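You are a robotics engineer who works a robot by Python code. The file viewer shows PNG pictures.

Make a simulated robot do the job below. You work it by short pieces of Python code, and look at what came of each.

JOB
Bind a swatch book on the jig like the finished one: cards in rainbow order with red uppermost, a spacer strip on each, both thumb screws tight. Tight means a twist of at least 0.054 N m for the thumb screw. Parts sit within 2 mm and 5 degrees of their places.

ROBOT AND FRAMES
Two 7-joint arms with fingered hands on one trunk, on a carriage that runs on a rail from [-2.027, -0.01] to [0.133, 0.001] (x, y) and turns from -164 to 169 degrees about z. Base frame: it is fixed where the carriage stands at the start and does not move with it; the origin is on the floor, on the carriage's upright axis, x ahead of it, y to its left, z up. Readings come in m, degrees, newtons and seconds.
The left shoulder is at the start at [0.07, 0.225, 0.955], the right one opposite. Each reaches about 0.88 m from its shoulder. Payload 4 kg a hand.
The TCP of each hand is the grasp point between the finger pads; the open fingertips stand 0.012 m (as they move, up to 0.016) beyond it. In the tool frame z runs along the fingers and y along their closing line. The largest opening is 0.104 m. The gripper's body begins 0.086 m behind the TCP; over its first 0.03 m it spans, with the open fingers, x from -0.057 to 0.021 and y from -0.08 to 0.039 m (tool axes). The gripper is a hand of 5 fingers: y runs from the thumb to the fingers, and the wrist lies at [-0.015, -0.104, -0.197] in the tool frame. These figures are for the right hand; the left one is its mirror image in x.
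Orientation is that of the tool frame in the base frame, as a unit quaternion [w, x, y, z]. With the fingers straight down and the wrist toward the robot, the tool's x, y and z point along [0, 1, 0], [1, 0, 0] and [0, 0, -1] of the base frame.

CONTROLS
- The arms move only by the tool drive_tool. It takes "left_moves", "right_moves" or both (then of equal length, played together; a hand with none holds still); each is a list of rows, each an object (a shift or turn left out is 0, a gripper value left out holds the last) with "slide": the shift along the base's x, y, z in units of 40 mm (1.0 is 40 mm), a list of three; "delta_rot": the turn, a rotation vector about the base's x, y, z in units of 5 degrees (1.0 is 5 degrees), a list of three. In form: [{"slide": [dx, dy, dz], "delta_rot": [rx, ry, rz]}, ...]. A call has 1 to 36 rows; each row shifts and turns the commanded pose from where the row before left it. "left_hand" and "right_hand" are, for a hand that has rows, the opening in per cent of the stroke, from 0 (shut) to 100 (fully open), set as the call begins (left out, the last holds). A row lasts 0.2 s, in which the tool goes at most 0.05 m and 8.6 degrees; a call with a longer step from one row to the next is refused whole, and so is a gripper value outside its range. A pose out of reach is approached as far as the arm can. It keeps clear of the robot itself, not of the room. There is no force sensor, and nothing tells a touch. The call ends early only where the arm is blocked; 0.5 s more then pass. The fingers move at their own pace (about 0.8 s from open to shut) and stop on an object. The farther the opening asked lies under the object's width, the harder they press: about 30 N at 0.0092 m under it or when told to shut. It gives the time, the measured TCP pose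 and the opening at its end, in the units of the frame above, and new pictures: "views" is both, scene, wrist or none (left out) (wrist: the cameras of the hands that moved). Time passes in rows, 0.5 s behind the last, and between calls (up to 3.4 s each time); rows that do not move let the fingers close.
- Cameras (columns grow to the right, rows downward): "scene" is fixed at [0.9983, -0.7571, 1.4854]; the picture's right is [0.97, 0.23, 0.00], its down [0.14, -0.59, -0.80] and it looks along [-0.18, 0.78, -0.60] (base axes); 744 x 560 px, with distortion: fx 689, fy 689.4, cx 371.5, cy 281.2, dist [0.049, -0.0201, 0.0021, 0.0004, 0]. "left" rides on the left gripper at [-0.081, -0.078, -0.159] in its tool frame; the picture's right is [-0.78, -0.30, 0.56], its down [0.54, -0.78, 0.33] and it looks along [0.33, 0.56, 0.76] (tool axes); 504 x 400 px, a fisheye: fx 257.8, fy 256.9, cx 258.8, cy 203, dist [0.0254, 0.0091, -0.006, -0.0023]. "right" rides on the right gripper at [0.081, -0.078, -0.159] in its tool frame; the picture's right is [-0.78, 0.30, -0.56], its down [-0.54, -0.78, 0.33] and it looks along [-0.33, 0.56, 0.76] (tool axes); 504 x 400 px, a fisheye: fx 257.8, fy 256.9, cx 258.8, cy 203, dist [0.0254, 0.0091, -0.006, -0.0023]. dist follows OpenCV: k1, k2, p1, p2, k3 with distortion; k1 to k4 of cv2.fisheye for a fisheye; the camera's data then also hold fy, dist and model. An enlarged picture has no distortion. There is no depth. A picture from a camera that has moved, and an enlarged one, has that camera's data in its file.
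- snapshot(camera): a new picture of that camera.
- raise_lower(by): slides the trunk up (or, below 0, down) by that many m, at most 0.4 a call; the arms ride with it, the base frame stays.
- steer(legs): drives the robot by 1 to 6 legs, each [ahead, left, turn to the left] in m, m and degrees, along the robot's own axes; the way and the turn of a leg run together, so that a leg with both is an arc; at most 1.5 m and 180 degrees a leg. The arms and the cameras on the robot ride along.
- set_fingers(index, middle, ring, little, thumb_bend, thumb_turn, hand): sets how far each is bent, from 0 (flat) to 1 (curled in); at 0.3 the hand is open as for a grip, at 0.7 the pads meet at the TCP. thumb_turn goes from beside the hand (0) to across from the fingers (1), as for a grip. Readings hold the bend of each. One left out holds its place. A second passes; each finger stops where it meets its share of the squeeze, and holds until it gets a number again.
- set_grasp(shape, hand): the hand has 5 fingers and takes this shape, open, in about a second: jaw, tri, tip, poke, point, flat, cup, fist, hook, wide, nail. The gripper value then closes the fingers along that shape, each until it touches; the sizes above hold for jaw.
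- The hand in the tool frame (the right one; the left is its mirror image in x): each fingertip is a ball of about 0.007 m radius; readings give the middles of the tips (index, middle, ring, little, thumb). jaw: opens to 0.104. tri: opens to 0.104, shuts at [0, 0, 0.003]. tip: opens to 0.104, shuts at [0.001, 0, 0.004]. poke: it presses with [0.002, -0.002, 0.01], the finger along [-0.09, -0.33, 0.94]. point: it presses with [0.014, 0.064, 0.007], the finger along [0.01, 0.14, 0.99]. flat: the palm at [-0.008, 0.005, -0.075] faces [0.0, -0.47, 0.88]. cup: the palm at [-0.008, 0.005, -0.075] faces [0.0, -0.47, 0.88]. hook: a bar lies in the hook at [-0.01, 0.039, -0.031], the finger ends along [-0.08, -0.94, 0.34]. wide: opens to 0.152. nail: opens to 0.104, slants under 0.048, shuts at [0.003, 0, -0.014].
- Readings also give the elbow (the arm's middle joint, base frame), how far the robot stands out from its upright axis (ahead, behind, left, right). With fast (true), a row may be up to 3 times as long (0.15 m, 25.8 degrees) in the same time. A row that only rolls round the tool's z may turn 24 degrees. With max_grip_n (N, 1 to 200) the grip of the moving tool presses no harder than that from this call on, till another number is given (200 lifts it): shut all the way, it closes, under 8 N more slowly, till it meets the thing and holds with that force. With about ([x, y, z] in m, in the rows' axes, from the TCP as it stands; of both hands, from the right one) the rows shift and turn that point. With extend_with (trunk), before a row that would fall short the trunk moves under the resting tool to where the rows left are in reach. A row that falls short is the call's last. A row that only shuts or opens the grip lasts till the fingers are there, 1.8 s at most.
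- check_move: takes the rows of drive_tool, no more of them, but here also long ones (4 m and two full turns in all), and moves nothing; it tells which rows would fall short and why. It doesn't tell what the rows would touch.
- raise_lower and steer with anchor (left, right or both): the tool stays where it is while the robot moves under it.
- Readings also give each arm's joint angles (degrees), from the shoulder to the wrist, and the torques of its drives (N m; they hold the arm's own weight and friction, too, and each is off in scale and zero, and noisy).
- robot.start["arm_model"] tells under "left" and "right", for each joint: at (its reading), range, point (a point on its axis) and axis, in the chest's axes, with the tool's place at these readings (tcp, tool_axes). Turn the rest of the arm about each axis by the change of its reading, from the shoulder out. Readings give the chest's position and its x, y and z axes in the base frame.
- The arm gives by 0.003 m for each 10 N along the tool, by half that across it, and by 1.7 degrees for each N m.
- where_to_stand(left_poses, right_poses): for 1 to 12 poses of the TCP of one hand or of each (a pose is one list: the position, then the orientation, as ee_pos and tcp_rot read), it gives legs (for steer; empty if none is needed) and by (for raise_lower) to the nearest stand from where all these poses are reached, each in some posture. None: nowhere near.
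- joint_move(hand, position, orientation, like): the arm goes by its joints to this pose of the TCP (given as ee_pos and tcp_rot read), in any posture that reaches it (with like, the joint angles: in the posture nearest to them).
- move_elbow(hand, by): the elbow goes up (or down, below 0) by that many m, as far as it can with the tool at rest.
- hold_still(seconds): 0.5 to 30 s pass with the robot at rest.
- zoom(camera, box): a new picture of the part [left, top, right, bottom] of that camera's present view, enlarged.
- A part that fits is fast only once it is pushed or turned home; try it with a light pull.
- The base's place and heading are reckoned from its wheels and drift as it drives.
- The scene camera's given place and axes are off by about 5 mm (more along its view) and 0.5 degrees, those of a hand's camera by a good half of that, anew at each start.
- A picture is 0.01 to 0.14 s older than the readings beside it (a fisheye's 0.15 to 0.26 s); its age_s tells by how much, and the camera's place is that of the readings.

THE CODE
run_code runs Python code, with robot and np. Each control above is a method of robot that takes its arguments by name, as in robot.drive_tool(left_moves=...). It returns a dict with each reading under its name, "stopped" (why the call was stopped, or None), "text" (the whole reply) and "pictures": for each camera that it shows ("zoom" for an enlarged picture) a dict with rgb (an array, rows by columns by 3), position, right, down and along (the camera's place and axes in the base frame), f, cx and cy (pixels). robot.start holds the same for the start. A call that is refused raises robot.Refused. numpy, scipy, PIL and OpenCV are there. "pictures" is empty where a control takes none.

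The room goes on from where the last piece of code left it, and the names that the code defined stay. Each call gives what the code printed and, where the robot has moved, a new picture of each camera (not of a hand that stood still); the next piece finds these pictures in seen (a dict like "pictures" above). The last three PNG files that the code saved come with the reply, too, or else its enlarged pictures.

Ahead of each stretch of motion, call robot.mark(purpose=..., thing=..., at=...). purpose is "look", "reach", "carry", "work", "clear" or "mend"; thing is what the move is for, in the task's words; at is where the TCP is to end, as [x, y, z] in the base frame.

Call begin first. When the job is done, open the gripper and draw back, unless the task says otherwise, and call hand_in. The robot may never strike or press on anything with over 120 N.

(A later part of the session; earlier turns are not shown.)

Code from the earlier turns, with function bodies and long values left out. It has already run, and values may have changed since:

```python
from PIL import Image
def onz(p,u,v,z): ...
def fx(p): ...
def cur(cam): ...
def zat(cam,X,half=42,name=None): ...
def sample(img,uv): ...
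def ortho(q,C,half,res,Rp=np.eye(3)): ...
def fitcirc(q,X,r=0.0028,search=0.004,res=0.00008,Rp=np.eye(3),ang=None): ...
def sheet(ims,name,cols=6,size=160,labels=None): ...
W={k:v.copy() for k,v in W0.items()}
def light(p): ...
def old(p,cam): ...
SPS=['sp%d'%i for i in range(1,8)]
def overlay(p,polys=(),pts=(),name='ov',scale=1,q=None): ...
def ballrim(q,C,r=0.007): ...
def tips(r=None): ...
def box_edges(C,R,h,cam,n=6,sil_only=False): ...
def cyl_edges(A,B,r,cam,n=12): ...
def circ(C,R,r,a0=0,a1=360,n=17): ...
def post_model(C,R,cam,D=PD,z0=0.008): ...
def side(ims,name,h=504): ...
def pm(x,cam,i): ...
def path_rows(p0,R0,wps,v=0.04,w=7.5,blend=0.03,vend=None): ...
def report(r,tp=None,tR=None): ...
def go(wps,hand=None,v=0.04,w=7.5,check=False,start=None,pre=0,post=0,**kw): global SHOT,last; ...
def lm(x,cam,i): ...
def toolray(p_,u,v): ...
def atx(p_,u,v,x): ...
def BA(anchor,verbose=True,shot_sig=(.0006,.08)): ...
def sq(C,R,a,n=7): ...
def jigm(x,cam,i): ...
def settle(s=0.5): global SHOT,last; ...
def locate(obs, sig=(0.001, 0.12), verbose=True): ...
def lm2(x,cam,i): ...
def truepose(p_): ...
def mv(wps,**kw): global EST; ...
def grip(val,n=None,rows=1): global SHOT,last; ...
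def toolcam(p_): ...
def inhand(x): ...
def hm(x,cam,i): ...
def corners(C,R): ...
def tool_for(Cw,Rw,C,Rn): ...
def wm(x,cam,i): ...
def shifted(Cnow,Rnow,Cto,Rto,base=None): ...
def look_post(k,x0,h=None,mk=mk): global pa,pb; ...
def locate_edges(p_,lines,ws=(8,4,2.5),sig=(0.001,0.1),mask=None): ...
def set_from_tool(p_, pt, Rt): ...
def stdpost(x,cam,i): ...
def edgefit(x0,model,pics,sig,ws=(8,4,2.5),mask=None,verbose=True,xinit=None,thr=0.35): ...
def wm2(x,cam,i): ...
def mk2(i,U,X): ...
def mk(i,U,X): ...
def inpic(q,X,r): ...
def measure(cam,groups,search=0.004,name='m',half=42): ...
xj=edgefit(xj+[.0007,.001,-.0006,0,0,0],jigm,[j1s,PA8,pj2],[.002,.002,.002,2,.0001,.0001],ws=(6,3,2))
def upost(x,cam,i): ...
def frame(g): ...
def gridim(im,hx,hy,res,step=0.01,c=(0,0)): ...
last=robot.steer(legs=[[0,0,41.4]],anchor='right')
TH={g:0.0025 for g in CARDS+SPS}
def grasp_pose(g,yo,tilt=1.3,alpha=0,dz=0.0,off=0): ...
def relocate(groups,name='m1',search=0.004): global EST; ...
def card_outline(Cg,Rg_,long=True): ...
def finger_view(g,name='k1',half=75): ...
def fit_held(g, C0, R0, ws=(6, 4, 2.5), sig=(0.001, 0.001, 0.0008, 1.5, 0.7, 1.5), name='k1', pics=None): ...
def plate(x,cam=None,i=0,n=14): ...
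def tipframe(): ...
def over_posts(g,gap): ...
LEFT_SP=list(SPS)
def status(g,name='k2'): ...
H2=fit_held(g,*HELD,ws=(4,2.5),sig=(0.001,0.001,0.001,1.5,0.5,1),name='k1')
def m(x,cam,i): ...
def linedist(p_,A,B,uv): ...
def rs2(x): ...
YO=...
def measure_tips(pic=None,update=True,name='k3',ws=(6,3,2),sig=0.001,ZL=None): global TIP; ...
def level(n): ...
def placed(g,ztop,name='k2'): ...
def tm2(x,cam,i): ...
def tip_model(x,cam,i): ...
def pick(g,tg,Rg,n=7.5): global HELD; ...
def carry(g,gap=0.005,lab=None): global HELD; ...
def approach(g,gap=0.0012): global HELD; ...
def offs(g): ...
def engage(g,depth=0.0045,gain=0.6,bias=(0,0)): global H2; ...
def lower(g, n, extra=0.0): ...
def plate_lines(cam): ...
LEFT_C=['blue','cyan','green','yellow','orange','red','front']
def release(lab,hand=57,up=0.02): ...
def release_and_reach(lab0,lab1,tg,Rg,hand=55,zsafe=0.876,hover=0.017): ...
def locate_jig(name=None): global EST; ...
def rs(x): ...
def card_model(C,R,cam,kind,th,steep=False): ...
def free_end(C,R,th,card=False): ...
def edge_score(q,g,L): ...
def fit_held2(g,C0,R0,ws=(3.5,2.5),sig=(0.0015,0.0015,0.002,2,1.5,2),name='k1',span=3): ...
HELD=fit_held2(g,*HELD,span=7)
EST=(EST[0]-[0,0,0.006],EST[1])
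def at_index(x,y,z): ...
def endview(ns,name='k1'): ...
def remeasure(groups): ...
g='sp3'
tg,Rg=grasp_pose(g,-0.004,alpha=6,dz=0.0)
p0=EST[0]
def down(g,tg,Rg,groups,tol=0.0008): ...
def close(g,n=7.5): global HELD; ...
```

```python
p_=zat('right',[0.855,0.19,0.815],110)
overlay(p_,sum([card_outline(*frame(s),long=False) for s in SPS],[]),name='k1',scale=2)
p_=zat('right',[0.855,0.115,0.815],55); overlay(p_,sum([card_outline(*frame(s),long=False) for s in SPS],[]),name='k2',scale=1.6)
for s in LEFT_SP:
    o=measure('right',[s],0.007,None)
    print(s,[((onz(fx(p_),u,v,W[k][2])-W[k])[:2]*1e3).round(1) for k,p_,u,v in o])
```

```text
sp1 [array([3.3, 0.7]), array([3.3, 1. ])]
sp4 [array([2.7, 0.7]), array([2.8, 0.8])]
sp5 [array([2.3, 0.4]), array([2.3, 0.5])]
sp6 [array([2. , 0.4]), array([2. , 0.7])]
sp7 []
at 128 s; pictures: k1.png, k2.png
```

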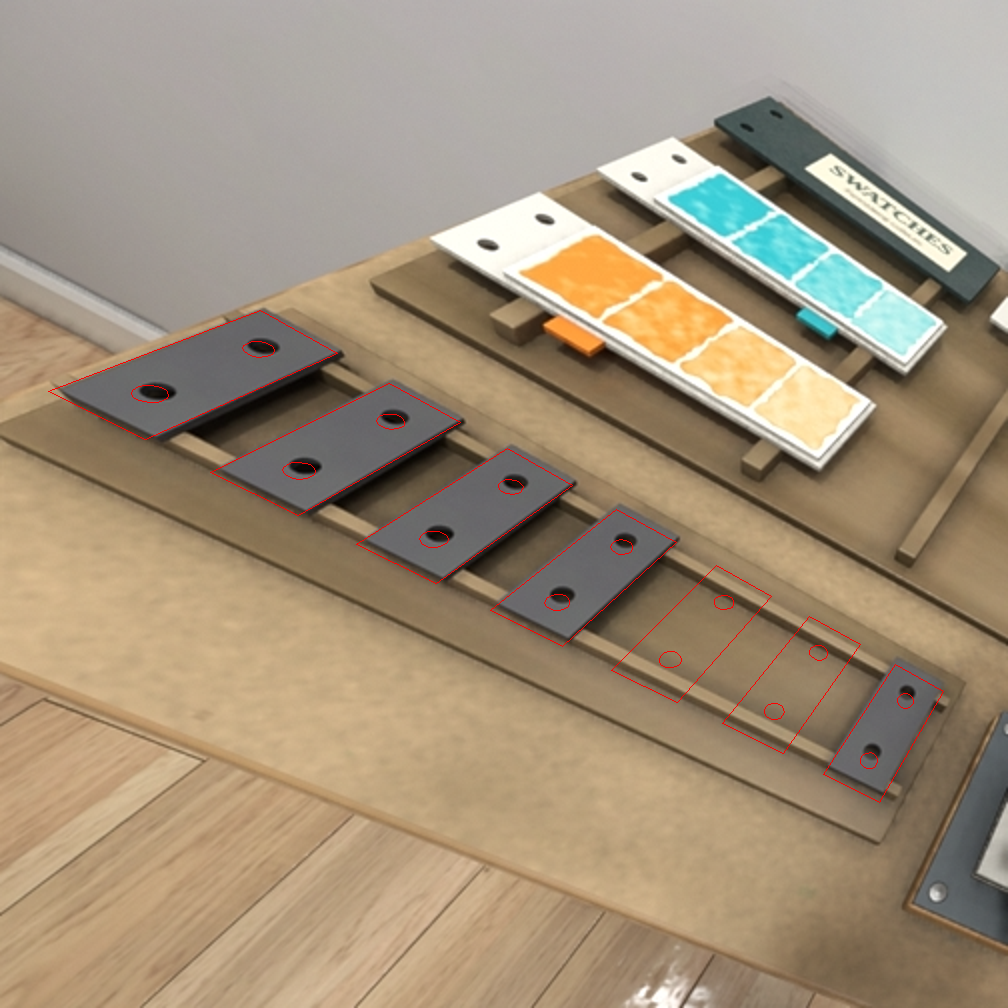

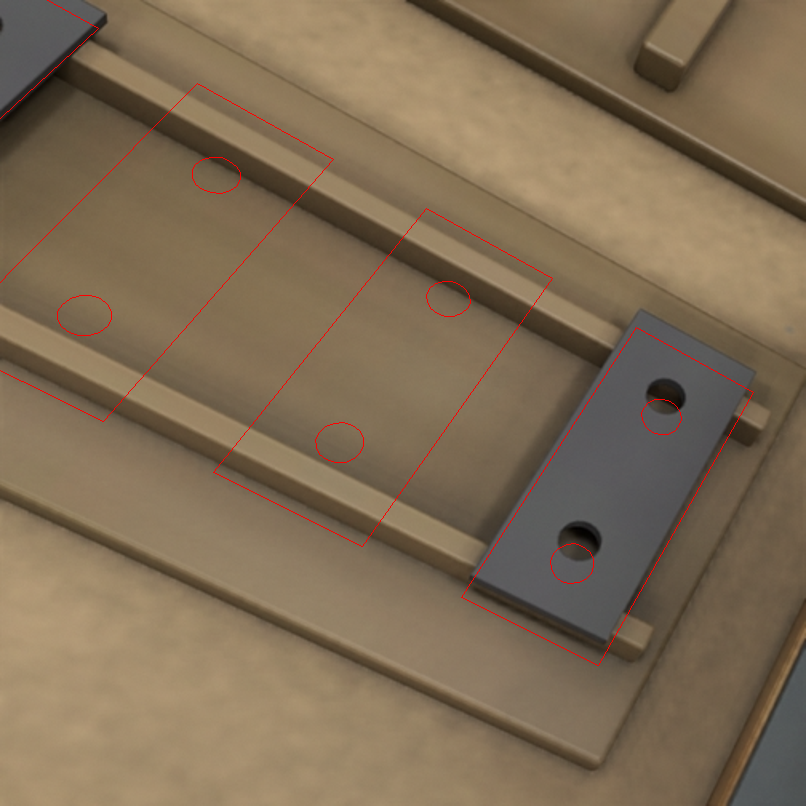

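```python
approach(g)
```

```text
t128.4 pos [0.8489 0.0266 0.8616] err mm [2.7 0.5 1.5] deg [-0.44  0.   -0.11] w 0.042 stopped None 
 q [60.4, 132.5, -62.9, 115.3, -102.9, 61.5, -113.0] chest z 0.9544 tips [0.0013, 0.0261, 0.0038] [-0.0004, -0.0319, 0.0027]
n 2 refine [ 0.07  0.02 -0.14] [ 0.   -0.    0.03] true-est mm [0.3 0.8 0.6] [-0.36  0.21 -0.04] true-read [-2.4  0.4 -0.9]
edges [(69, 70), (27, 38)] med 0.27
held: pitch seen 26.05 shift mm [0.08 0.21 0.18] deg [-0.02 -0.33  1.88]
hole bottom - tip mm [0.27 0.62 1.96] [0.45 1.45 2.01] tilt [-0.36 -0.12  1.83]
at 129 s; pictures: scene, right, k1.png, k2.png
```

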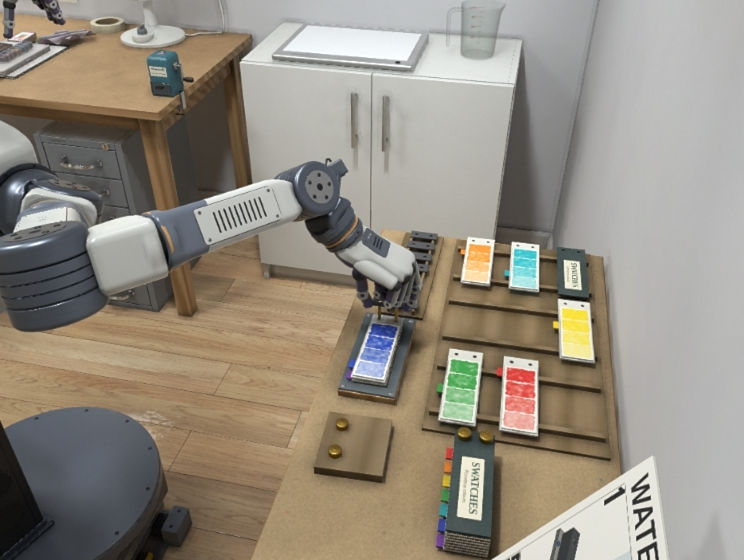

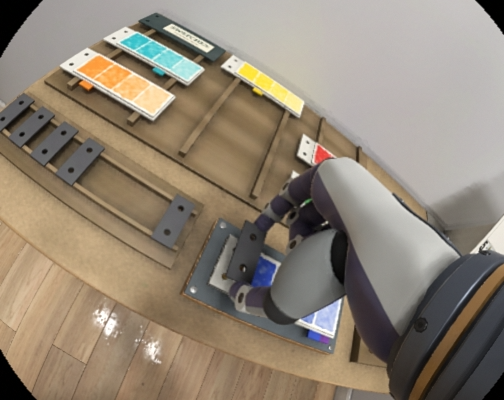

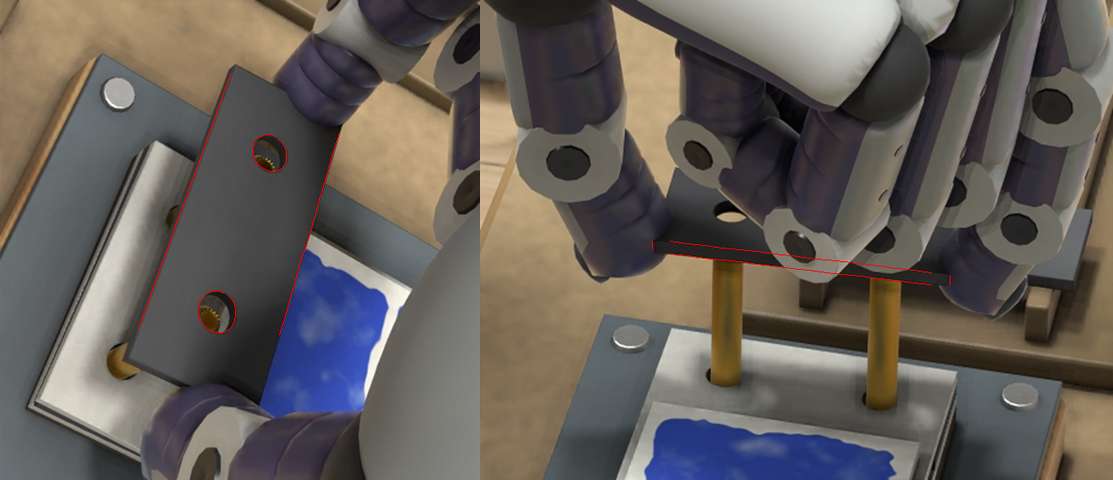

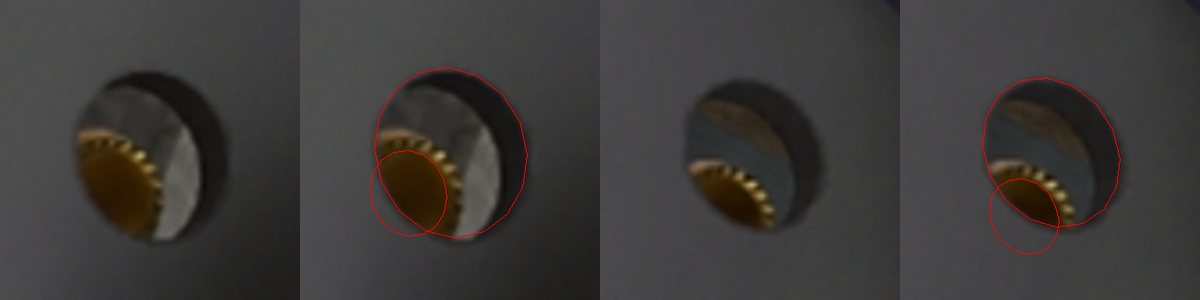

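```python
def approach(g,gap=0.0012,gain=1.0):
    global HELD
    tp,tR=over_posts(g,gap); tp=EST[0]+(tp-EST[0])*[gain,gain,1]
    mv([(tp,tR,0.003)],post=1); settle()
    locate_jig(); HELD=fit_held2(g,*HELD); return status(g)
approach(g,0.001,0.85)
```

```text
t129.6 pos [0.8459 0.0259 0.8605] err mm [-0.2 -0.1  0.8] deg [ 0.31 -0.15  0.08] w 0.042 stopped None 
 q [60.3, 132.7, -63.0, 115.7, -103.4, 61.9, -110.9] chest z 0.9544 tips [0.0013, 0.0261, 0.0038] [-0.0004, -0.0319, 0.0027]
n 2 refine [-0.06  0.03  0.05] [ 0.   -0.    0.06] true-est mm [-0.3 -0.3 -0. ] [ 0.18 -0.05  0.08] true-read [-0.1 -0.3 -0.8]
edges [(70, 70), (27, 38)] med 0.34
held: pitch seen 25.98 shift mm [-0.22  0.36  0.35] deg [ 0.98  0.03 -0.66]
hole bottom - tip mm [-0.53  0.38  1.35] [-0.32  0.12  1.36] tilt [ 1.16 -0.01 -0.58]
at 130 s; pictures: scene, k1.png, k2.png
```

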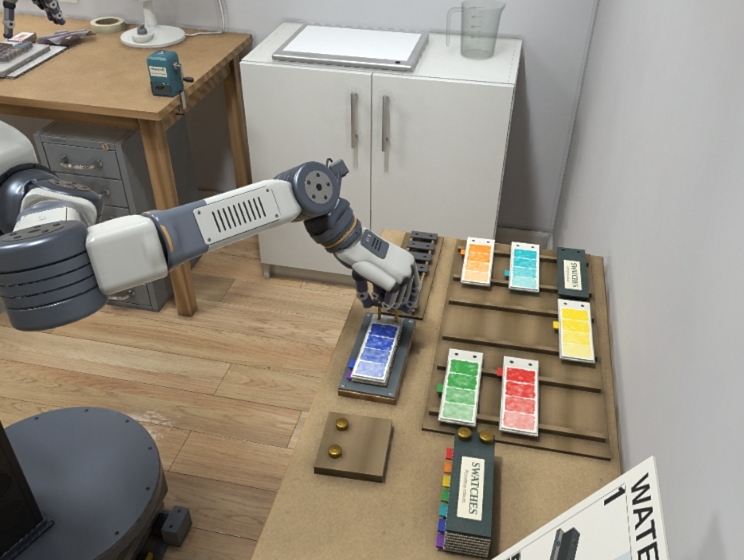

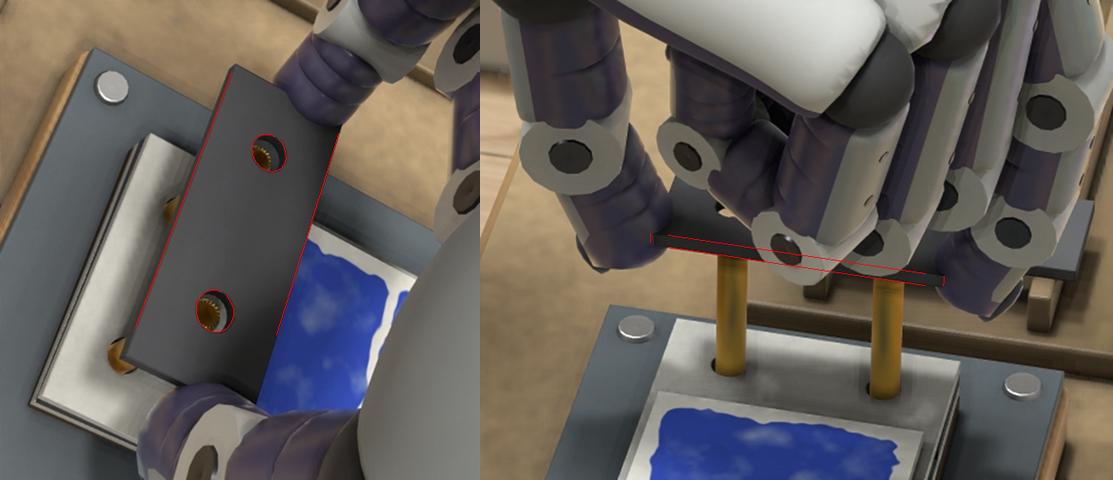

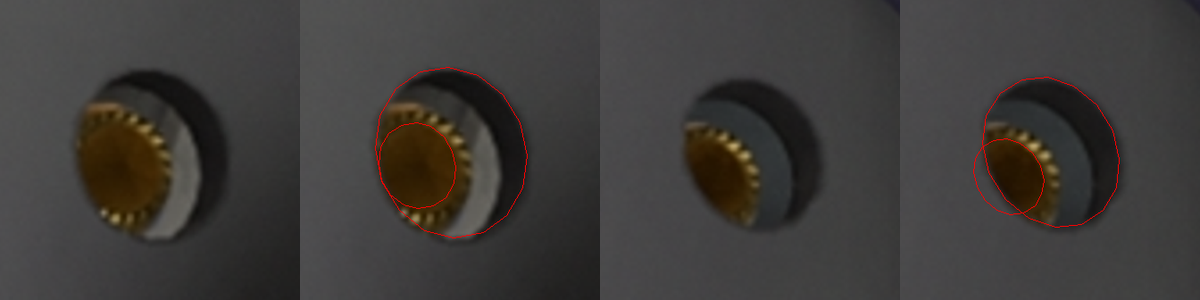

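```python
engage(g,depth=0.004,gain=0.5)
```

```text
t131.4 pos [0.8462 0.0244 0.8533] err mm [ 0.2 -1.1 -1. ] deg [ 0.04 -0.18 -0.  ] w 0.0417 stopped None 
 q [60.4, 132.7, -64.0, 116.0, -104.1, 61.1, -110.3] chest z 0.9544 tips [0.0013, 0.0261, 0.0038] [0.0011, -0.032, 0.0029]
n 2 refine [ 0.03  0.12 -0.1 ] [0.01 0.   0.04] true-est mm [-0.3 -0.7 -0.3] [ 0.01 -0.03  0.02] true-read [-0.6  0.5  0.8]
edges [(68, 70), (30, 38)] med 0.33
held: pitch seen 26.13 shift mm [ 0.15  0.23 -0.33] deg [-0.29 -0.5  -0.56]
hole bottom - tip mm [-0.66 -0.44 -4.35] [-0.45 -0.69 -4.33] tilt [ 1.18 -0.04 -0.55]
at 132 s; pictures: scene, right, k1.png, k2.png
```

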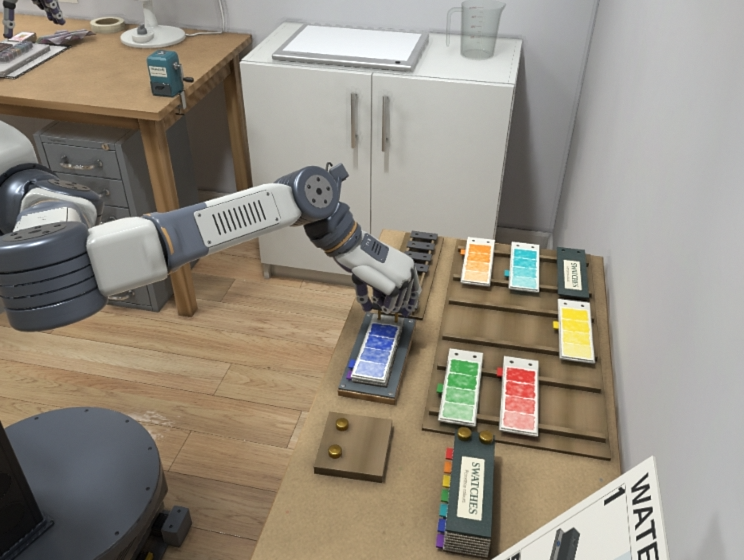

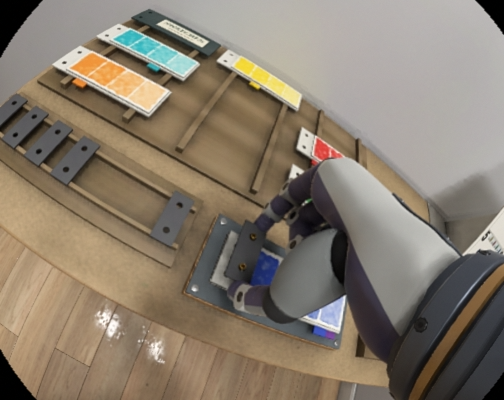

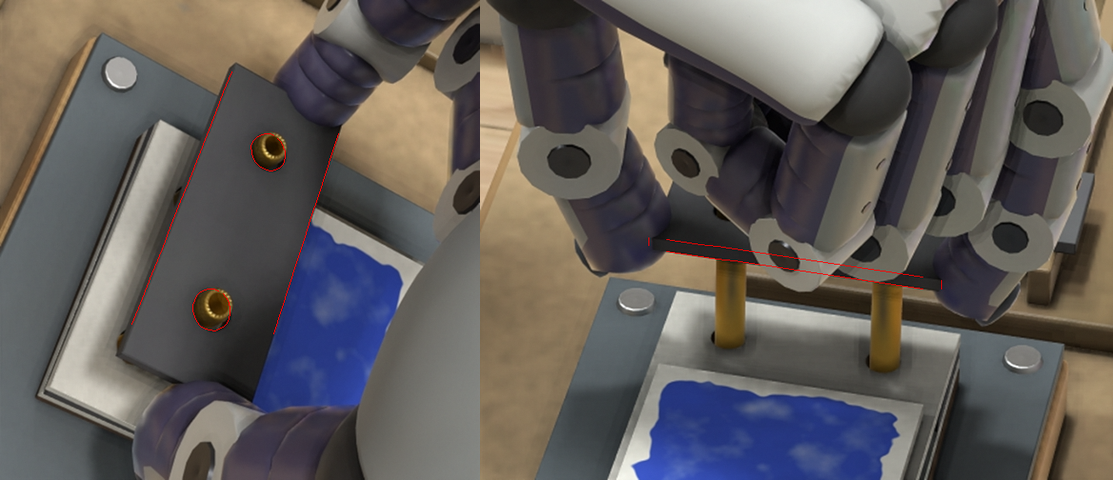

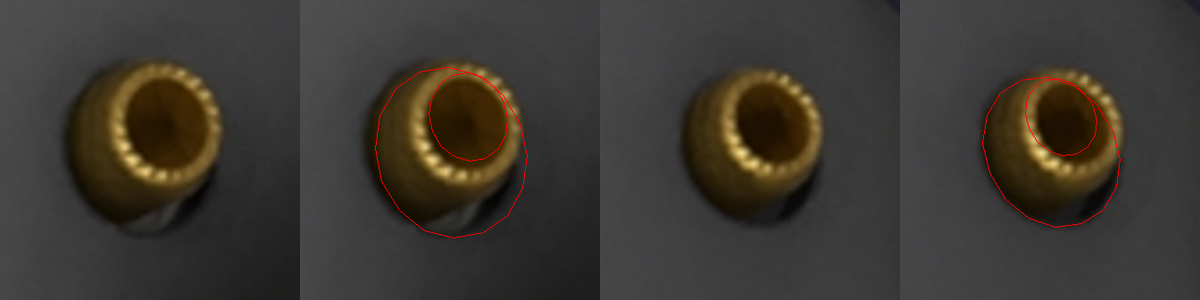

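```python
HELD=H2; lower(g,3)
side([Image.fromarray(zat('right',np.r_[xj[:2],0.835],60)['rgb']),Image.fromarray(zat('scene',np.r_[xj[:2]+[0,-0.03],0.835],40)['rgb'])],'k2',h=400)
g='cyan'; tg,Rg=grasp_pose(g,YO[g],tilt=0.8,dz=0)
release_and_reach('spacer strip','cyan card',tg,Rg,hand=56,zsafe=0.878)
relocate(['cyan','orange','front'],name=None); finger_view(g)
placed('sp3',level(4),name=None); measure_tips()
```

```text
release height 2.5
t133.6 pos [0.8468 0.0267 0.831 ] err mm [ 0.8  1.7 -0.4] deg [ 0.03 -0.14 -0.03] w 0.0415 stopped None 
 q [60.3, 132.0, -67.7, 116.8, -107.3, 58.5, -107.7] chest z 0.9544 tips [0.0013, 0.0261, 0.0038] [0.0011, -0.032, 0.0029]
t135.8 pos [0.8472 0.025  0.8661] err mm [ 1.2 -0.   0.1] deg [ 0.03 -0.14 -0.03] w 0.0593 stopped None 
 q [60.1, 132.7, -61.8, 115.2, -102.5, 62.7, -111.5] chest z 0.9551 tips [-0.0003, 0.0361, 0.0036] [0.0005, -0.0383, 0.0034]
t138.6 pos [1.0389 0.2363 0.8358] err mm [ 0.4  2.2 -0.9] deg [-0.01 -0.33 -0.28] w 0.0595 stopped None 
 q [68.8, 66.2, -31.3, 50.0, -148.0, 82.8, -142.0] chest z 0.9552 tips [-0.0003, 0.0361, 0.0036] [0.0005, -0.0383, 0.0034]
shot corr world mm [-0.1  -1.27  0.04] deg [-0.05 -0.01  0.07] rms 0.45
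n 6 true-est mm [-0.3 -0.2 -0.6] [ 0.06 -0.02 -0.05] true-read [-0.7 -2.2 -0. ]
edges [(56, 57)] med 0.23
placed sp3 shift mm [ 0.49  0.06 -0.01] yaw -0.84 centre shift [0.49 0.06]
tips vs pockets mm [array([0.24, 0.27]), array([0.2 , 0.23])] moved [array([0.25, 0.26]), array([0.41, 0.  ])]
at 139 s; pictures: scene, right, k2.png, k1.png, k3.png
```

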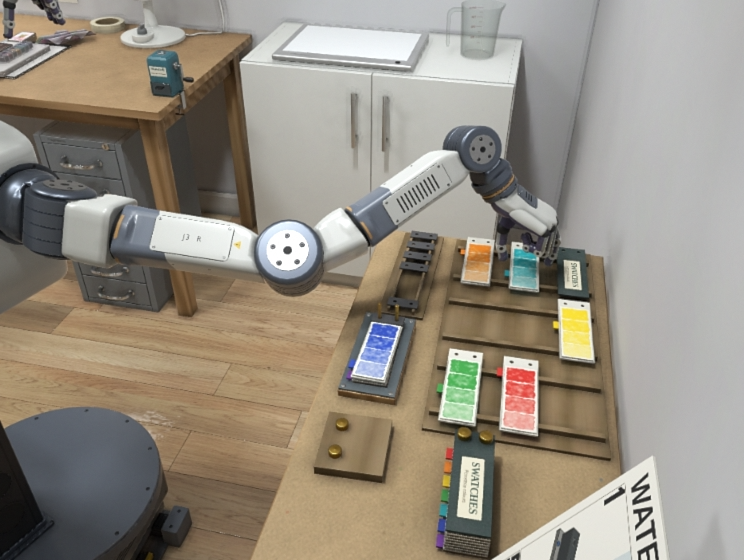

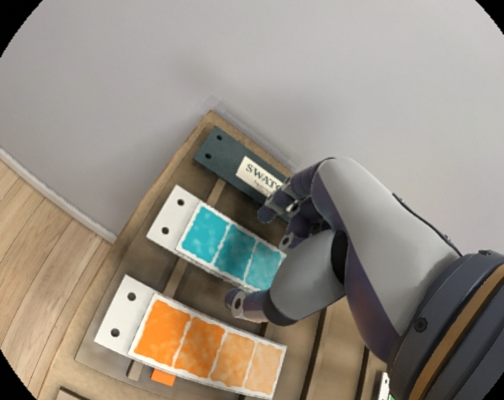

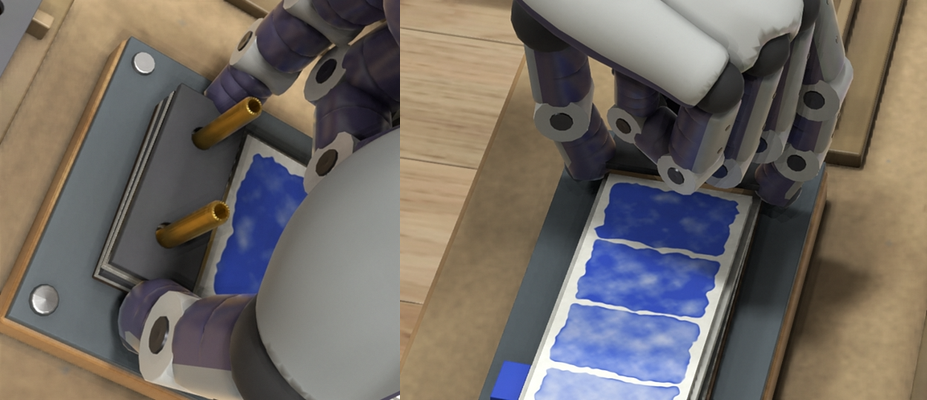

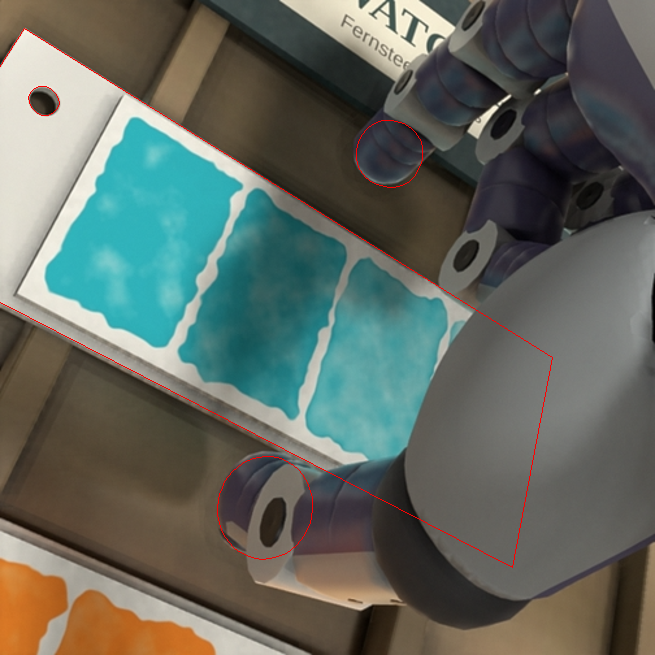

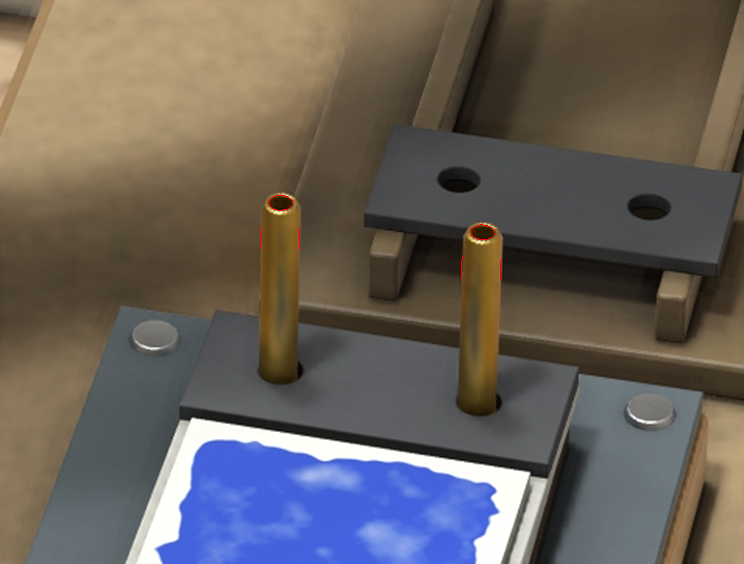

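```python
down(g,tg,Rg,['cyan','orange','front']); LEFT_C.remove(g); close(g); carry(g,gap=0.0055)
```

```text
t140.1 pos [1.0393 0.2351 0.8198] err mm [0.8 1.  0.1] deg [-0.01 -0.33 -0.28] w 0.0595 stopped None 
 q [66.1, 66.6, -31.2, 50.6, -146.8, 81.3, -140.7] chest z 0.9552 tips [-0.0003, 0.0361, 0.0036] [0.0005, -0.0383, 0.0034]
shot corr world mm [-0.94 -1.75 -0.09] deg [-0.07  0.09  0.1 ] rms 0.66
n 6 true-est mm [-0.2  0.6  0.8] [ 0.07 -0.01 -0.05] true-read [-1.  -0.3  0.3]
t141.1 pos [1.039  0.2354 0.8195] err mm [ 0.6  1.1 -0.5] deg [ 0.09 -0.32 -0.22] w 0.0595 stopped None 
 q [65.9, 66.6, -31.2, 50.6, -146.7, 81.2, -140.6] chest z 0.9552 tips [-0.0003, 0.0361, 0.0036] [0.0005, -0.0383, 0.0034]
shot corr world mm [-0.53 -1.58 -0.  ] deg [-0.07  0.09  0.11] rms 0.59
n 6 true-est mm [-0.1  0.5 -0.3] [-0.03 -0.07  0.02] true-read [-0.7 -0.6  0.2]
balls in part frame mm [array([ 35.8, -62.9,  -0.1]), array([-36.2, -62.8,  -0.2])]
t142.7 pos [1.039  0.2353 0.8195] err mm [ 0.7  0.6 -0.2] deg [ 0.12 -0.25 -0.24] w 0.0435 stopped None 
 q [65.9, 66.7, -31.2, 50.6, -146.7, 81.2, -140.6] chest z 0.9552 tips [-0.001, 0.0278, 0.0042] [-0.0002, -0.0303, 0.0027]
t146.4 pos [ 0.8455 -0.0322  0.8651] err mm [ 0.7 -0.4 -0.4] deg [ 0.04 -0.17 -0.22] w 0.0422 stopped None 
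 q [65.0, 136.7, -65.4, 114.3, -102.7, 66.4, -121.0] chest z 0.9545 tips [-0.001, 0.0278, 0.0042] [-0.0002, -0.0303, 0.0027]
n 2 refine [ 0.06  0.01 -0.08] [ 0.   -0.    0.08] true-est mm [ 0.5 -0.4 -0.3] [ 0.08  0.08 -0.21] true-read [-0.2 -0.2  0.1]
edges [(80, 84), (36, 36), (73, 84)] med 0.44
held: pitch seen 26.31 shift mm [-0.82  0.21  1.36] deg [ 0.85 -0.3   0.21]
hole bottom - tip mm [-0.09 -0.14  6.61] [-0.04 -0.15  6.71] tilt [ 0.93 -0.22  0.01]
at 147 s; pictures: scene, right, k1.png, k2.png
```

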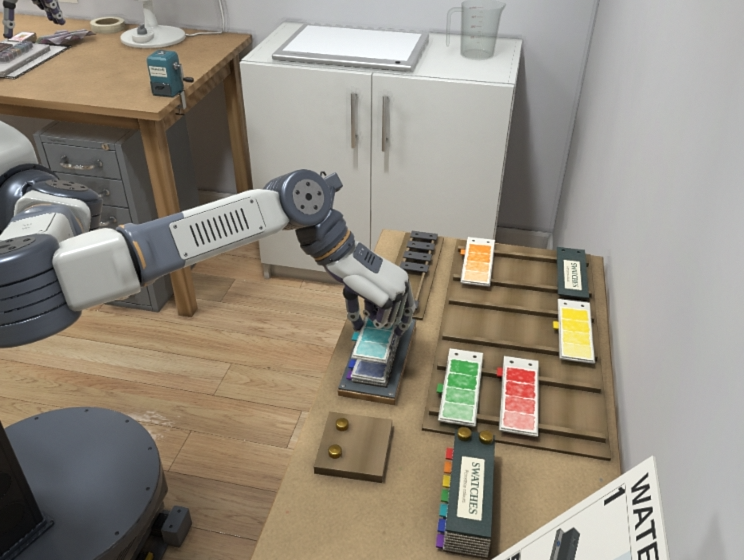

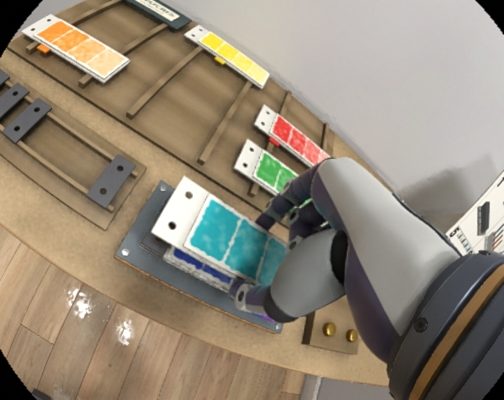

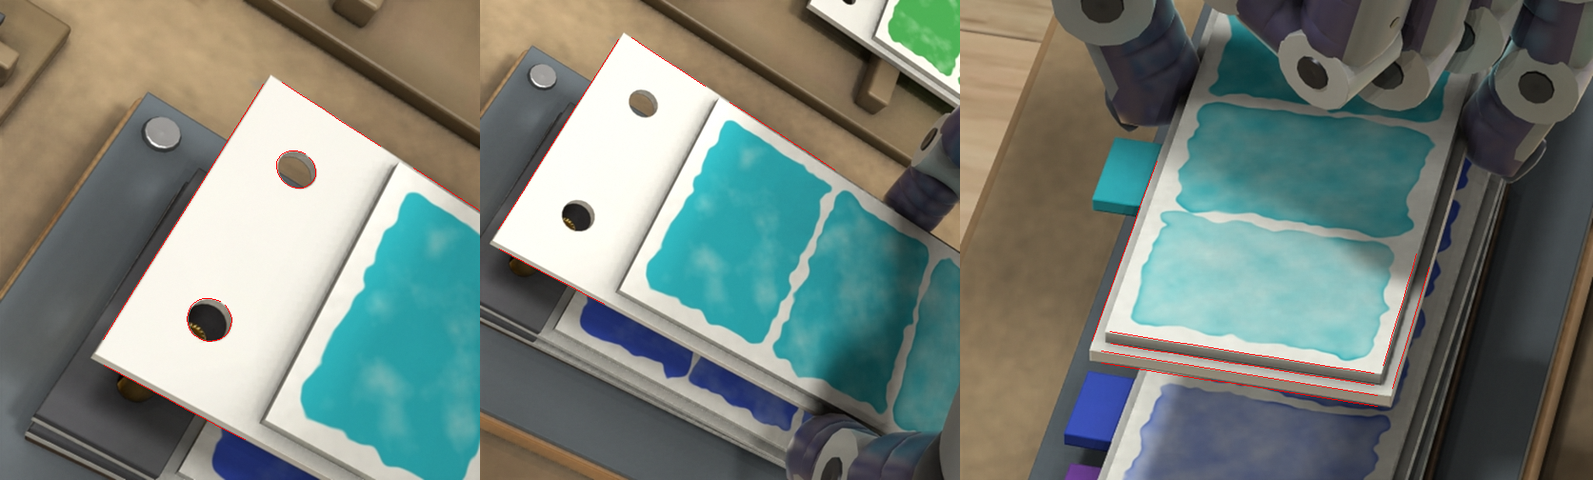

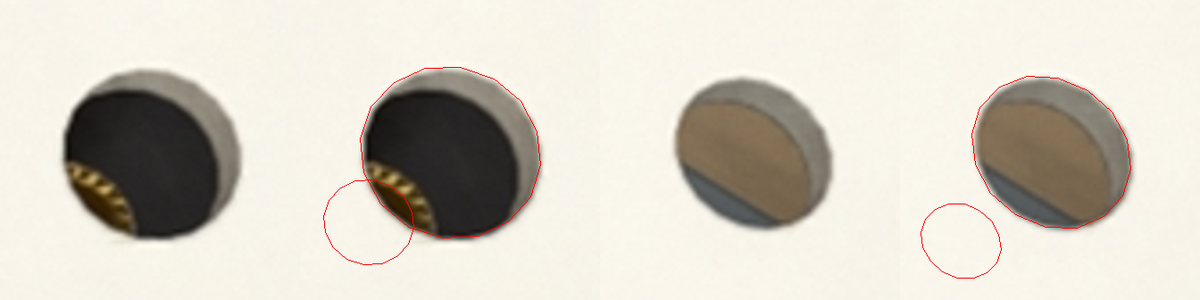

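```python
import inspect
robot.mark(purpose='carry',thing='cyan card',at=(EST[0]-[0,0,0.03]).round(4).tolist())
approach(g)
```

```text
t147.7 pos [ 0.8456 -0.0326  0.8599] err mm [ 0.2 -0.6 -0.9] deg [-0.24  0.02  0.15] w 0.0422 stopped None 
 q [64.3, 136.2, -65.7, 114.4, -103.3, 66.7, -120.6] chest z 0.9545 tips [-0.001, 0.0278, 0.0042] [-0.0002, -0.0303, 0.0027]
n 2 refine [-0.05 -0.14  0.09] [-0.   -0.    0.06] true-est mm [-0.2 -0.3 -0.4] [-0.14  0.09  0.08] true-read [-0.3  0.2  0.3]
edges [(79, 84), (36, 36), (75, 84)] med 0.42
held: pitch seen 26.07 shift mm [-0.09 -0.02  0.18] deg [ 0.09  0.02 -0.03]
hole bottom - tip mm [-0.39 -0.3   0.86] [-0.35 -0.29  0.82] tilt [-0.05  0.11  0.05]
at 148 s; pictures: scene, right, k1.png, k2.png
```

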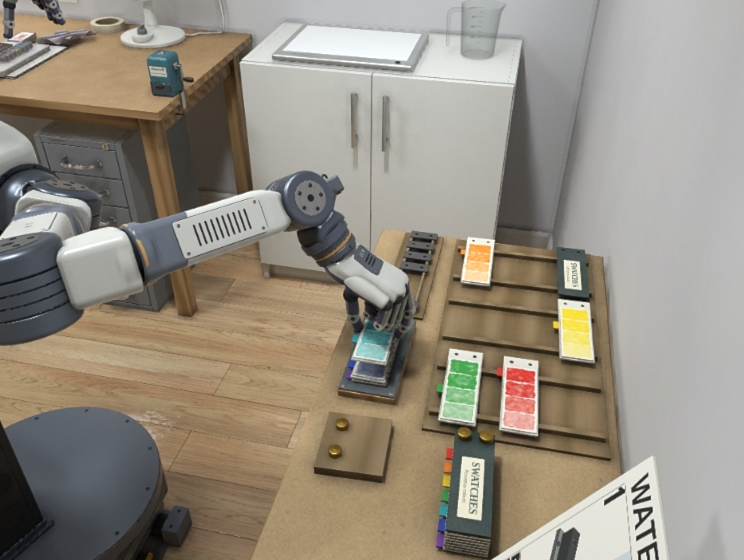

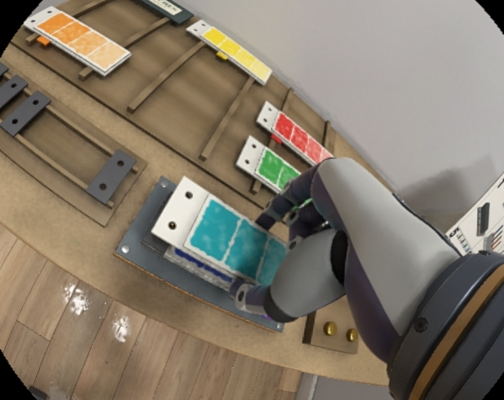

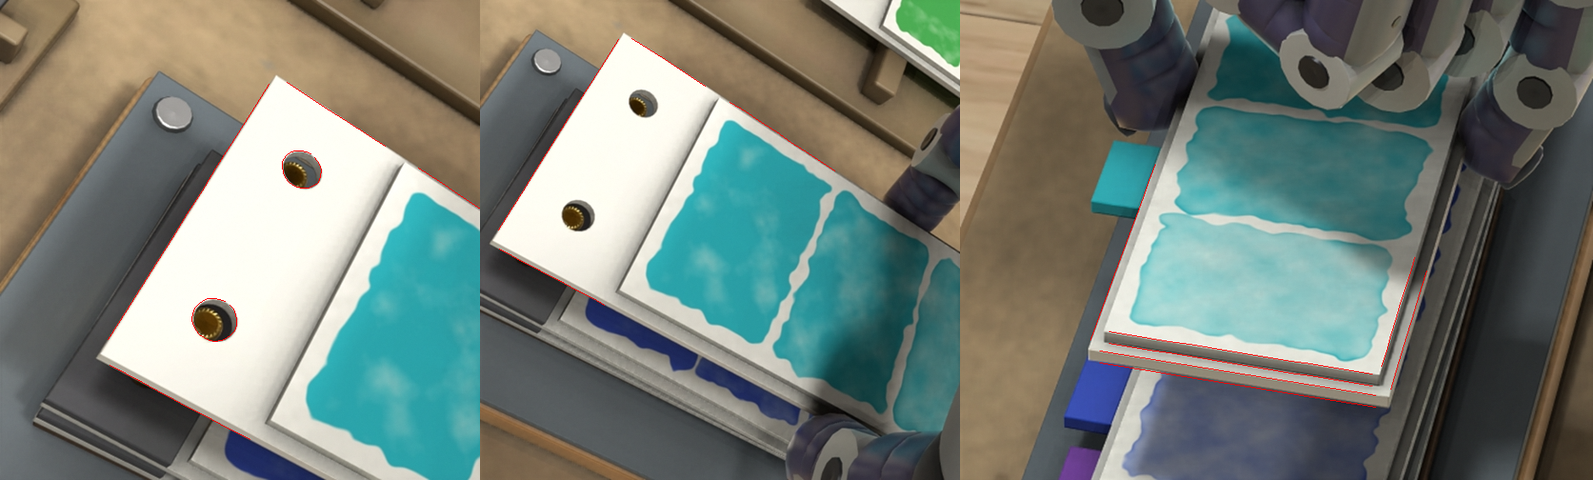

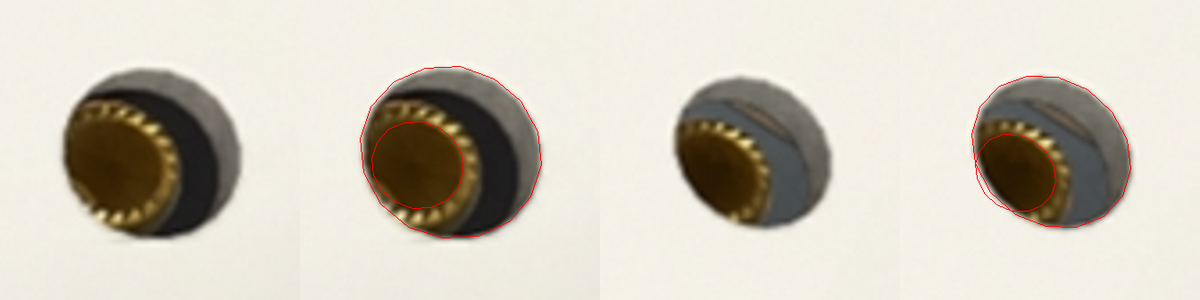

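```python
engage(g,depth=0.0045,gain=0.6)
```

```text
t149.4 pos [ 0.8475 -0.0303  0.8556] err mm [2.  1.8 0.6] deg [ 0.06 -0.23  0.07] w 0.0422 stopped None 
 q [64.4, 136.1, -66.5, 114.8, -104.0, 66.1, -119.9] chest z 0.9545 tips [-0.001, 0.0278, 0.0042] [-0.0002, -0.0303, 0.0027]
n 2 refine [-0.08 -0.13  0.11] [-0.  -0.   0.1] true-est mm [-0.3  0.8 -0.1] [ 0.06 -0.03 -0.  ] true-read [-2.2 -1.1 -0.6]
edges [(79, 84), (36, 36), (78, 84)] med 0.44
held: pitch seen 26.16 shift mm [-0.06 -0.02  0.65] deg [0.49 0.08 0.01]
hole bottom - tip mm [-0.46  0.64 -4.48] [-0.42  0.66 -4.51] tilt [0.02 0.08 0.05]
at 150 s; pictures: scene, right, k1.png, k2.png
```

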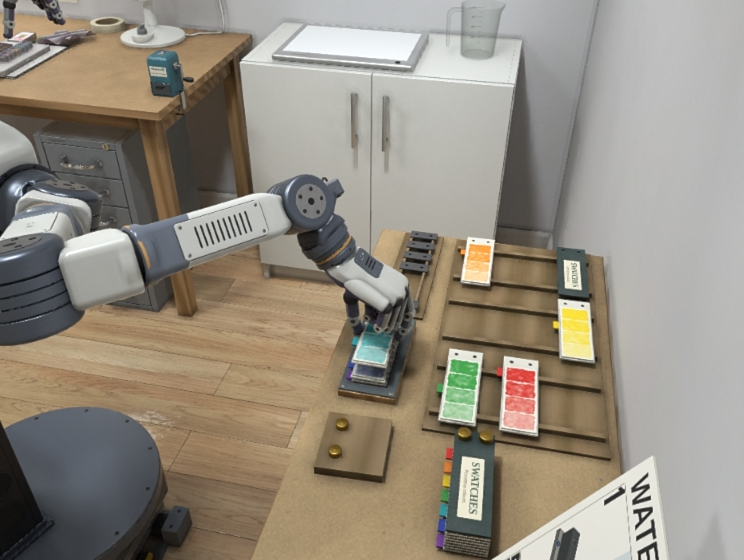

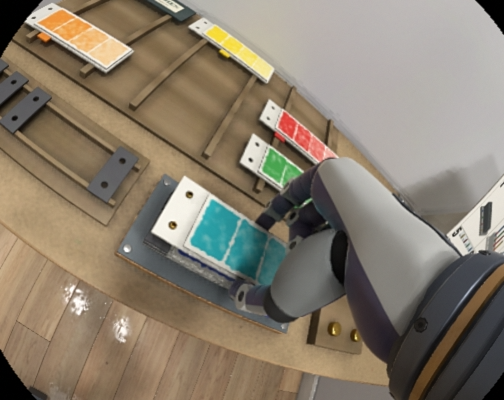

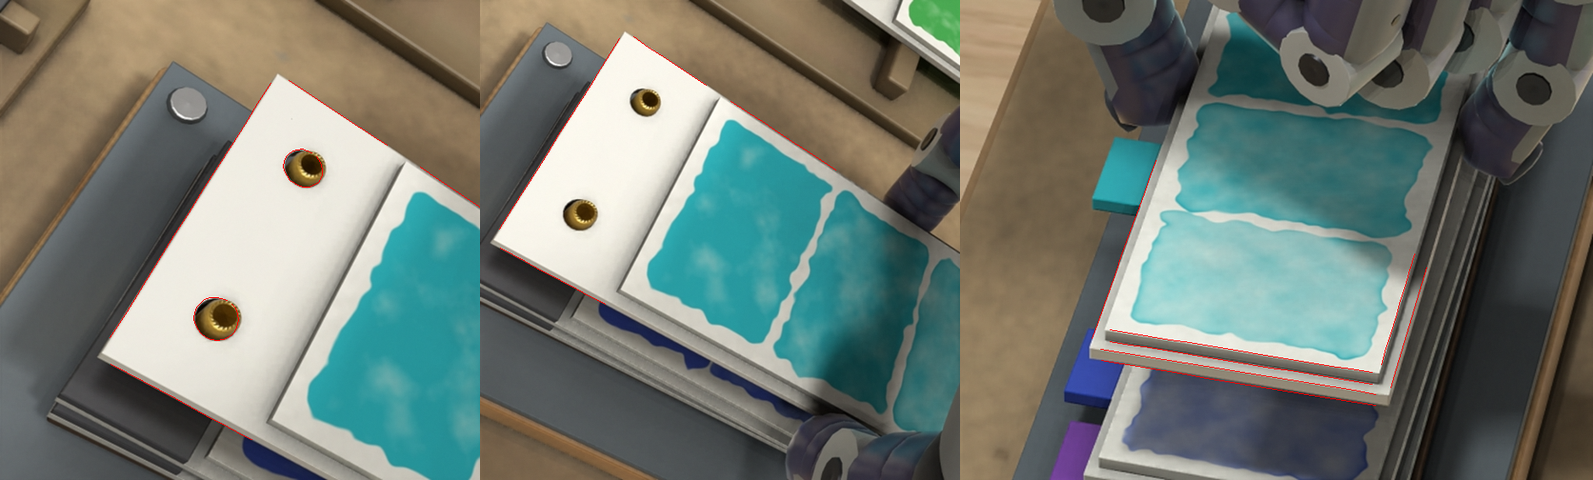

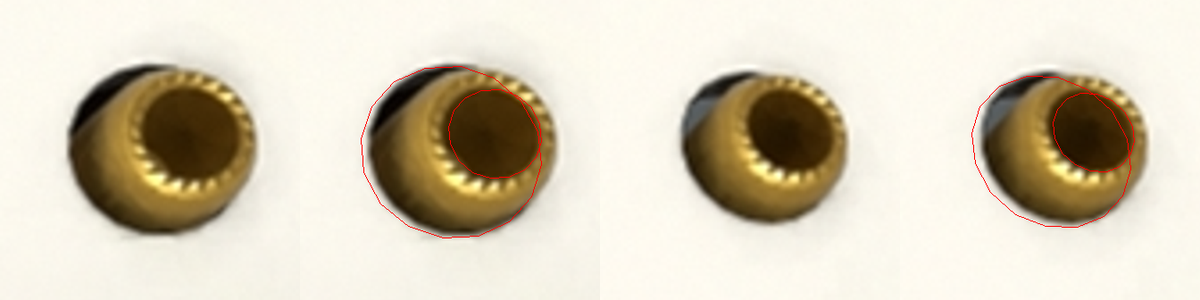

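```python
HELD=H2
W0sp={k:v.copy() for k,v in W.items() if k.startswith('sp')}
for s,dx in (('sp1',3.3),('sp4',2.7),('sp5',2.3),('sp6',2.0),('sp7',1.7)):
    for e in 'LR': W[s+e]=W0sp[s+e]+np.array([dx,0.7,0])*1e-3
remeasure(['sp4','sp5','sp6','sp7','sp1'])
p_=zat('scene',frame('sp5')[0],70)
overlay(p_,[circ(W[s+e],np.eye(3),0.0029) for s in('sp4','sp5','sp6','sp7') for e in 'LR'],name='k1')
for s in LEFT_SP: print(s,frame(s)[0].round(4),np.degrees(np.arctan2(frame(s)[1][1,0],frame(s)[1][0,0])).round(2))
```

```text
sp4 moved [[0.09, 0.01], [0.1, 0.17]]
sp5 moved [[0.05, -0.17], [0.08, -0.03]]
sp6 moved [[0.01, -0.3], [0.02, -0.04]]
sp7 moved [[-0.09, -0.56], [-0.07, -0.1]]
sp1 not seen
sp1 [0.8574 0.0903 0.8166] -0.27
sp4 [0.8574 0.1922 0.8166] -0.07
sp5 [0.8571 0.2261 0.8166] -0.08
sp6 [0.857  0.2599 0.8167] 0.16
sp7 [0.8569 0.2938 0.8166] 0.6
at 150 s; pictures: k1.png
```

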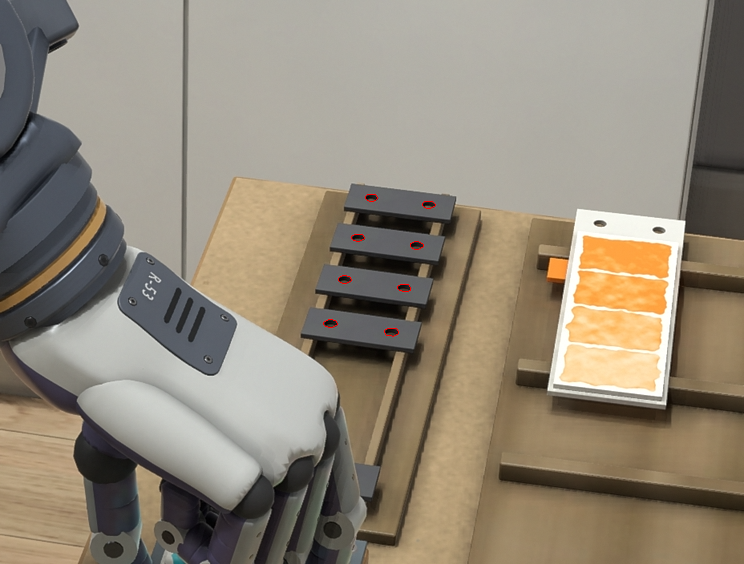

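```python
lower(g,4)
prev=g; g='sp4'; LEFT_SP.remove(g)
tg,Rg=grasp_pose(g,-0.004,alpha=6,tilt=0.5,dz=0.0007)
release_and_reach('cyan card','spacer strip',tg,Rg,hand=56,zsafe=0.878)
relocate(['sp4','sp5','sp6','sp7','orange'],name=None); finger_view(g)
placed(prev,level(5),name='k2'); measure_tips()
```

```text
release height 2.5
t151.2 pos [ 0.8467 -0.0323  0.835 ] err mm [ 1.3 -0.3  0.9] deg [-0.   -0.2   0.07] w 0.0422 stopped None 
 q [65.5, 135.7, -70.0, 115.6, -106.6, 64.3, -118.4] chest z 0.9531 tips [-0.001, 0.0278, 0.0042] [-0.0002, -0.0303, 0.0027]
t153.4 pos [ 0.8457 -0.031   0.8669] err mm [0.3 1.  0.9] deg [-0.08 -0.12  0.07] w 0.0586 stopped None 
 q [64.1, 136.3, -64.5, 114.1, -102.5, 67.4, -121.2] chest z 0.953 tips [-0.0002, 0.0361, 0.0038] [0.0002, -0.037, 0.0026]
t155.7 pos [0.8581 0.188  0.8364] err mm [1.5 0.5 0.1] deg [ 0.08 -0.23  0.09] w 0.0586 stopped None 
 q [46.7, 103.7, -41.8, 106.8, -115.6, 80.0, -97.6] chest z 0.9526 tips [-0.0002, 0.0361, 0.0038] [0.0002, -0.037, 0.0026]
shot corr world mm [-0.35 -2.47  0.22] deg [ 0.05  0.01 -0.05] rms 0.82
n 10 true-est mm [ 0.7 -0.  -0.1] [ 0.19 -0.05  0.15] true-read [-1.  -0.5 -0. ]
edges [(44, 45), (34, 34)] med 0.26
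placed cyan shift mm [ 0.18 -0.92  0.09] yaw 0.04 centre shift [ 0.22 -0.92]
tips vs pockets mm [array([0.2 , 0.26]), array([0.19, 0.22])] moved [array([-0.04, -0.01]), array([-0.01, -0.01])]
at 156 s; pictures: scene, right, k1.png, k2.png, k3.png
```

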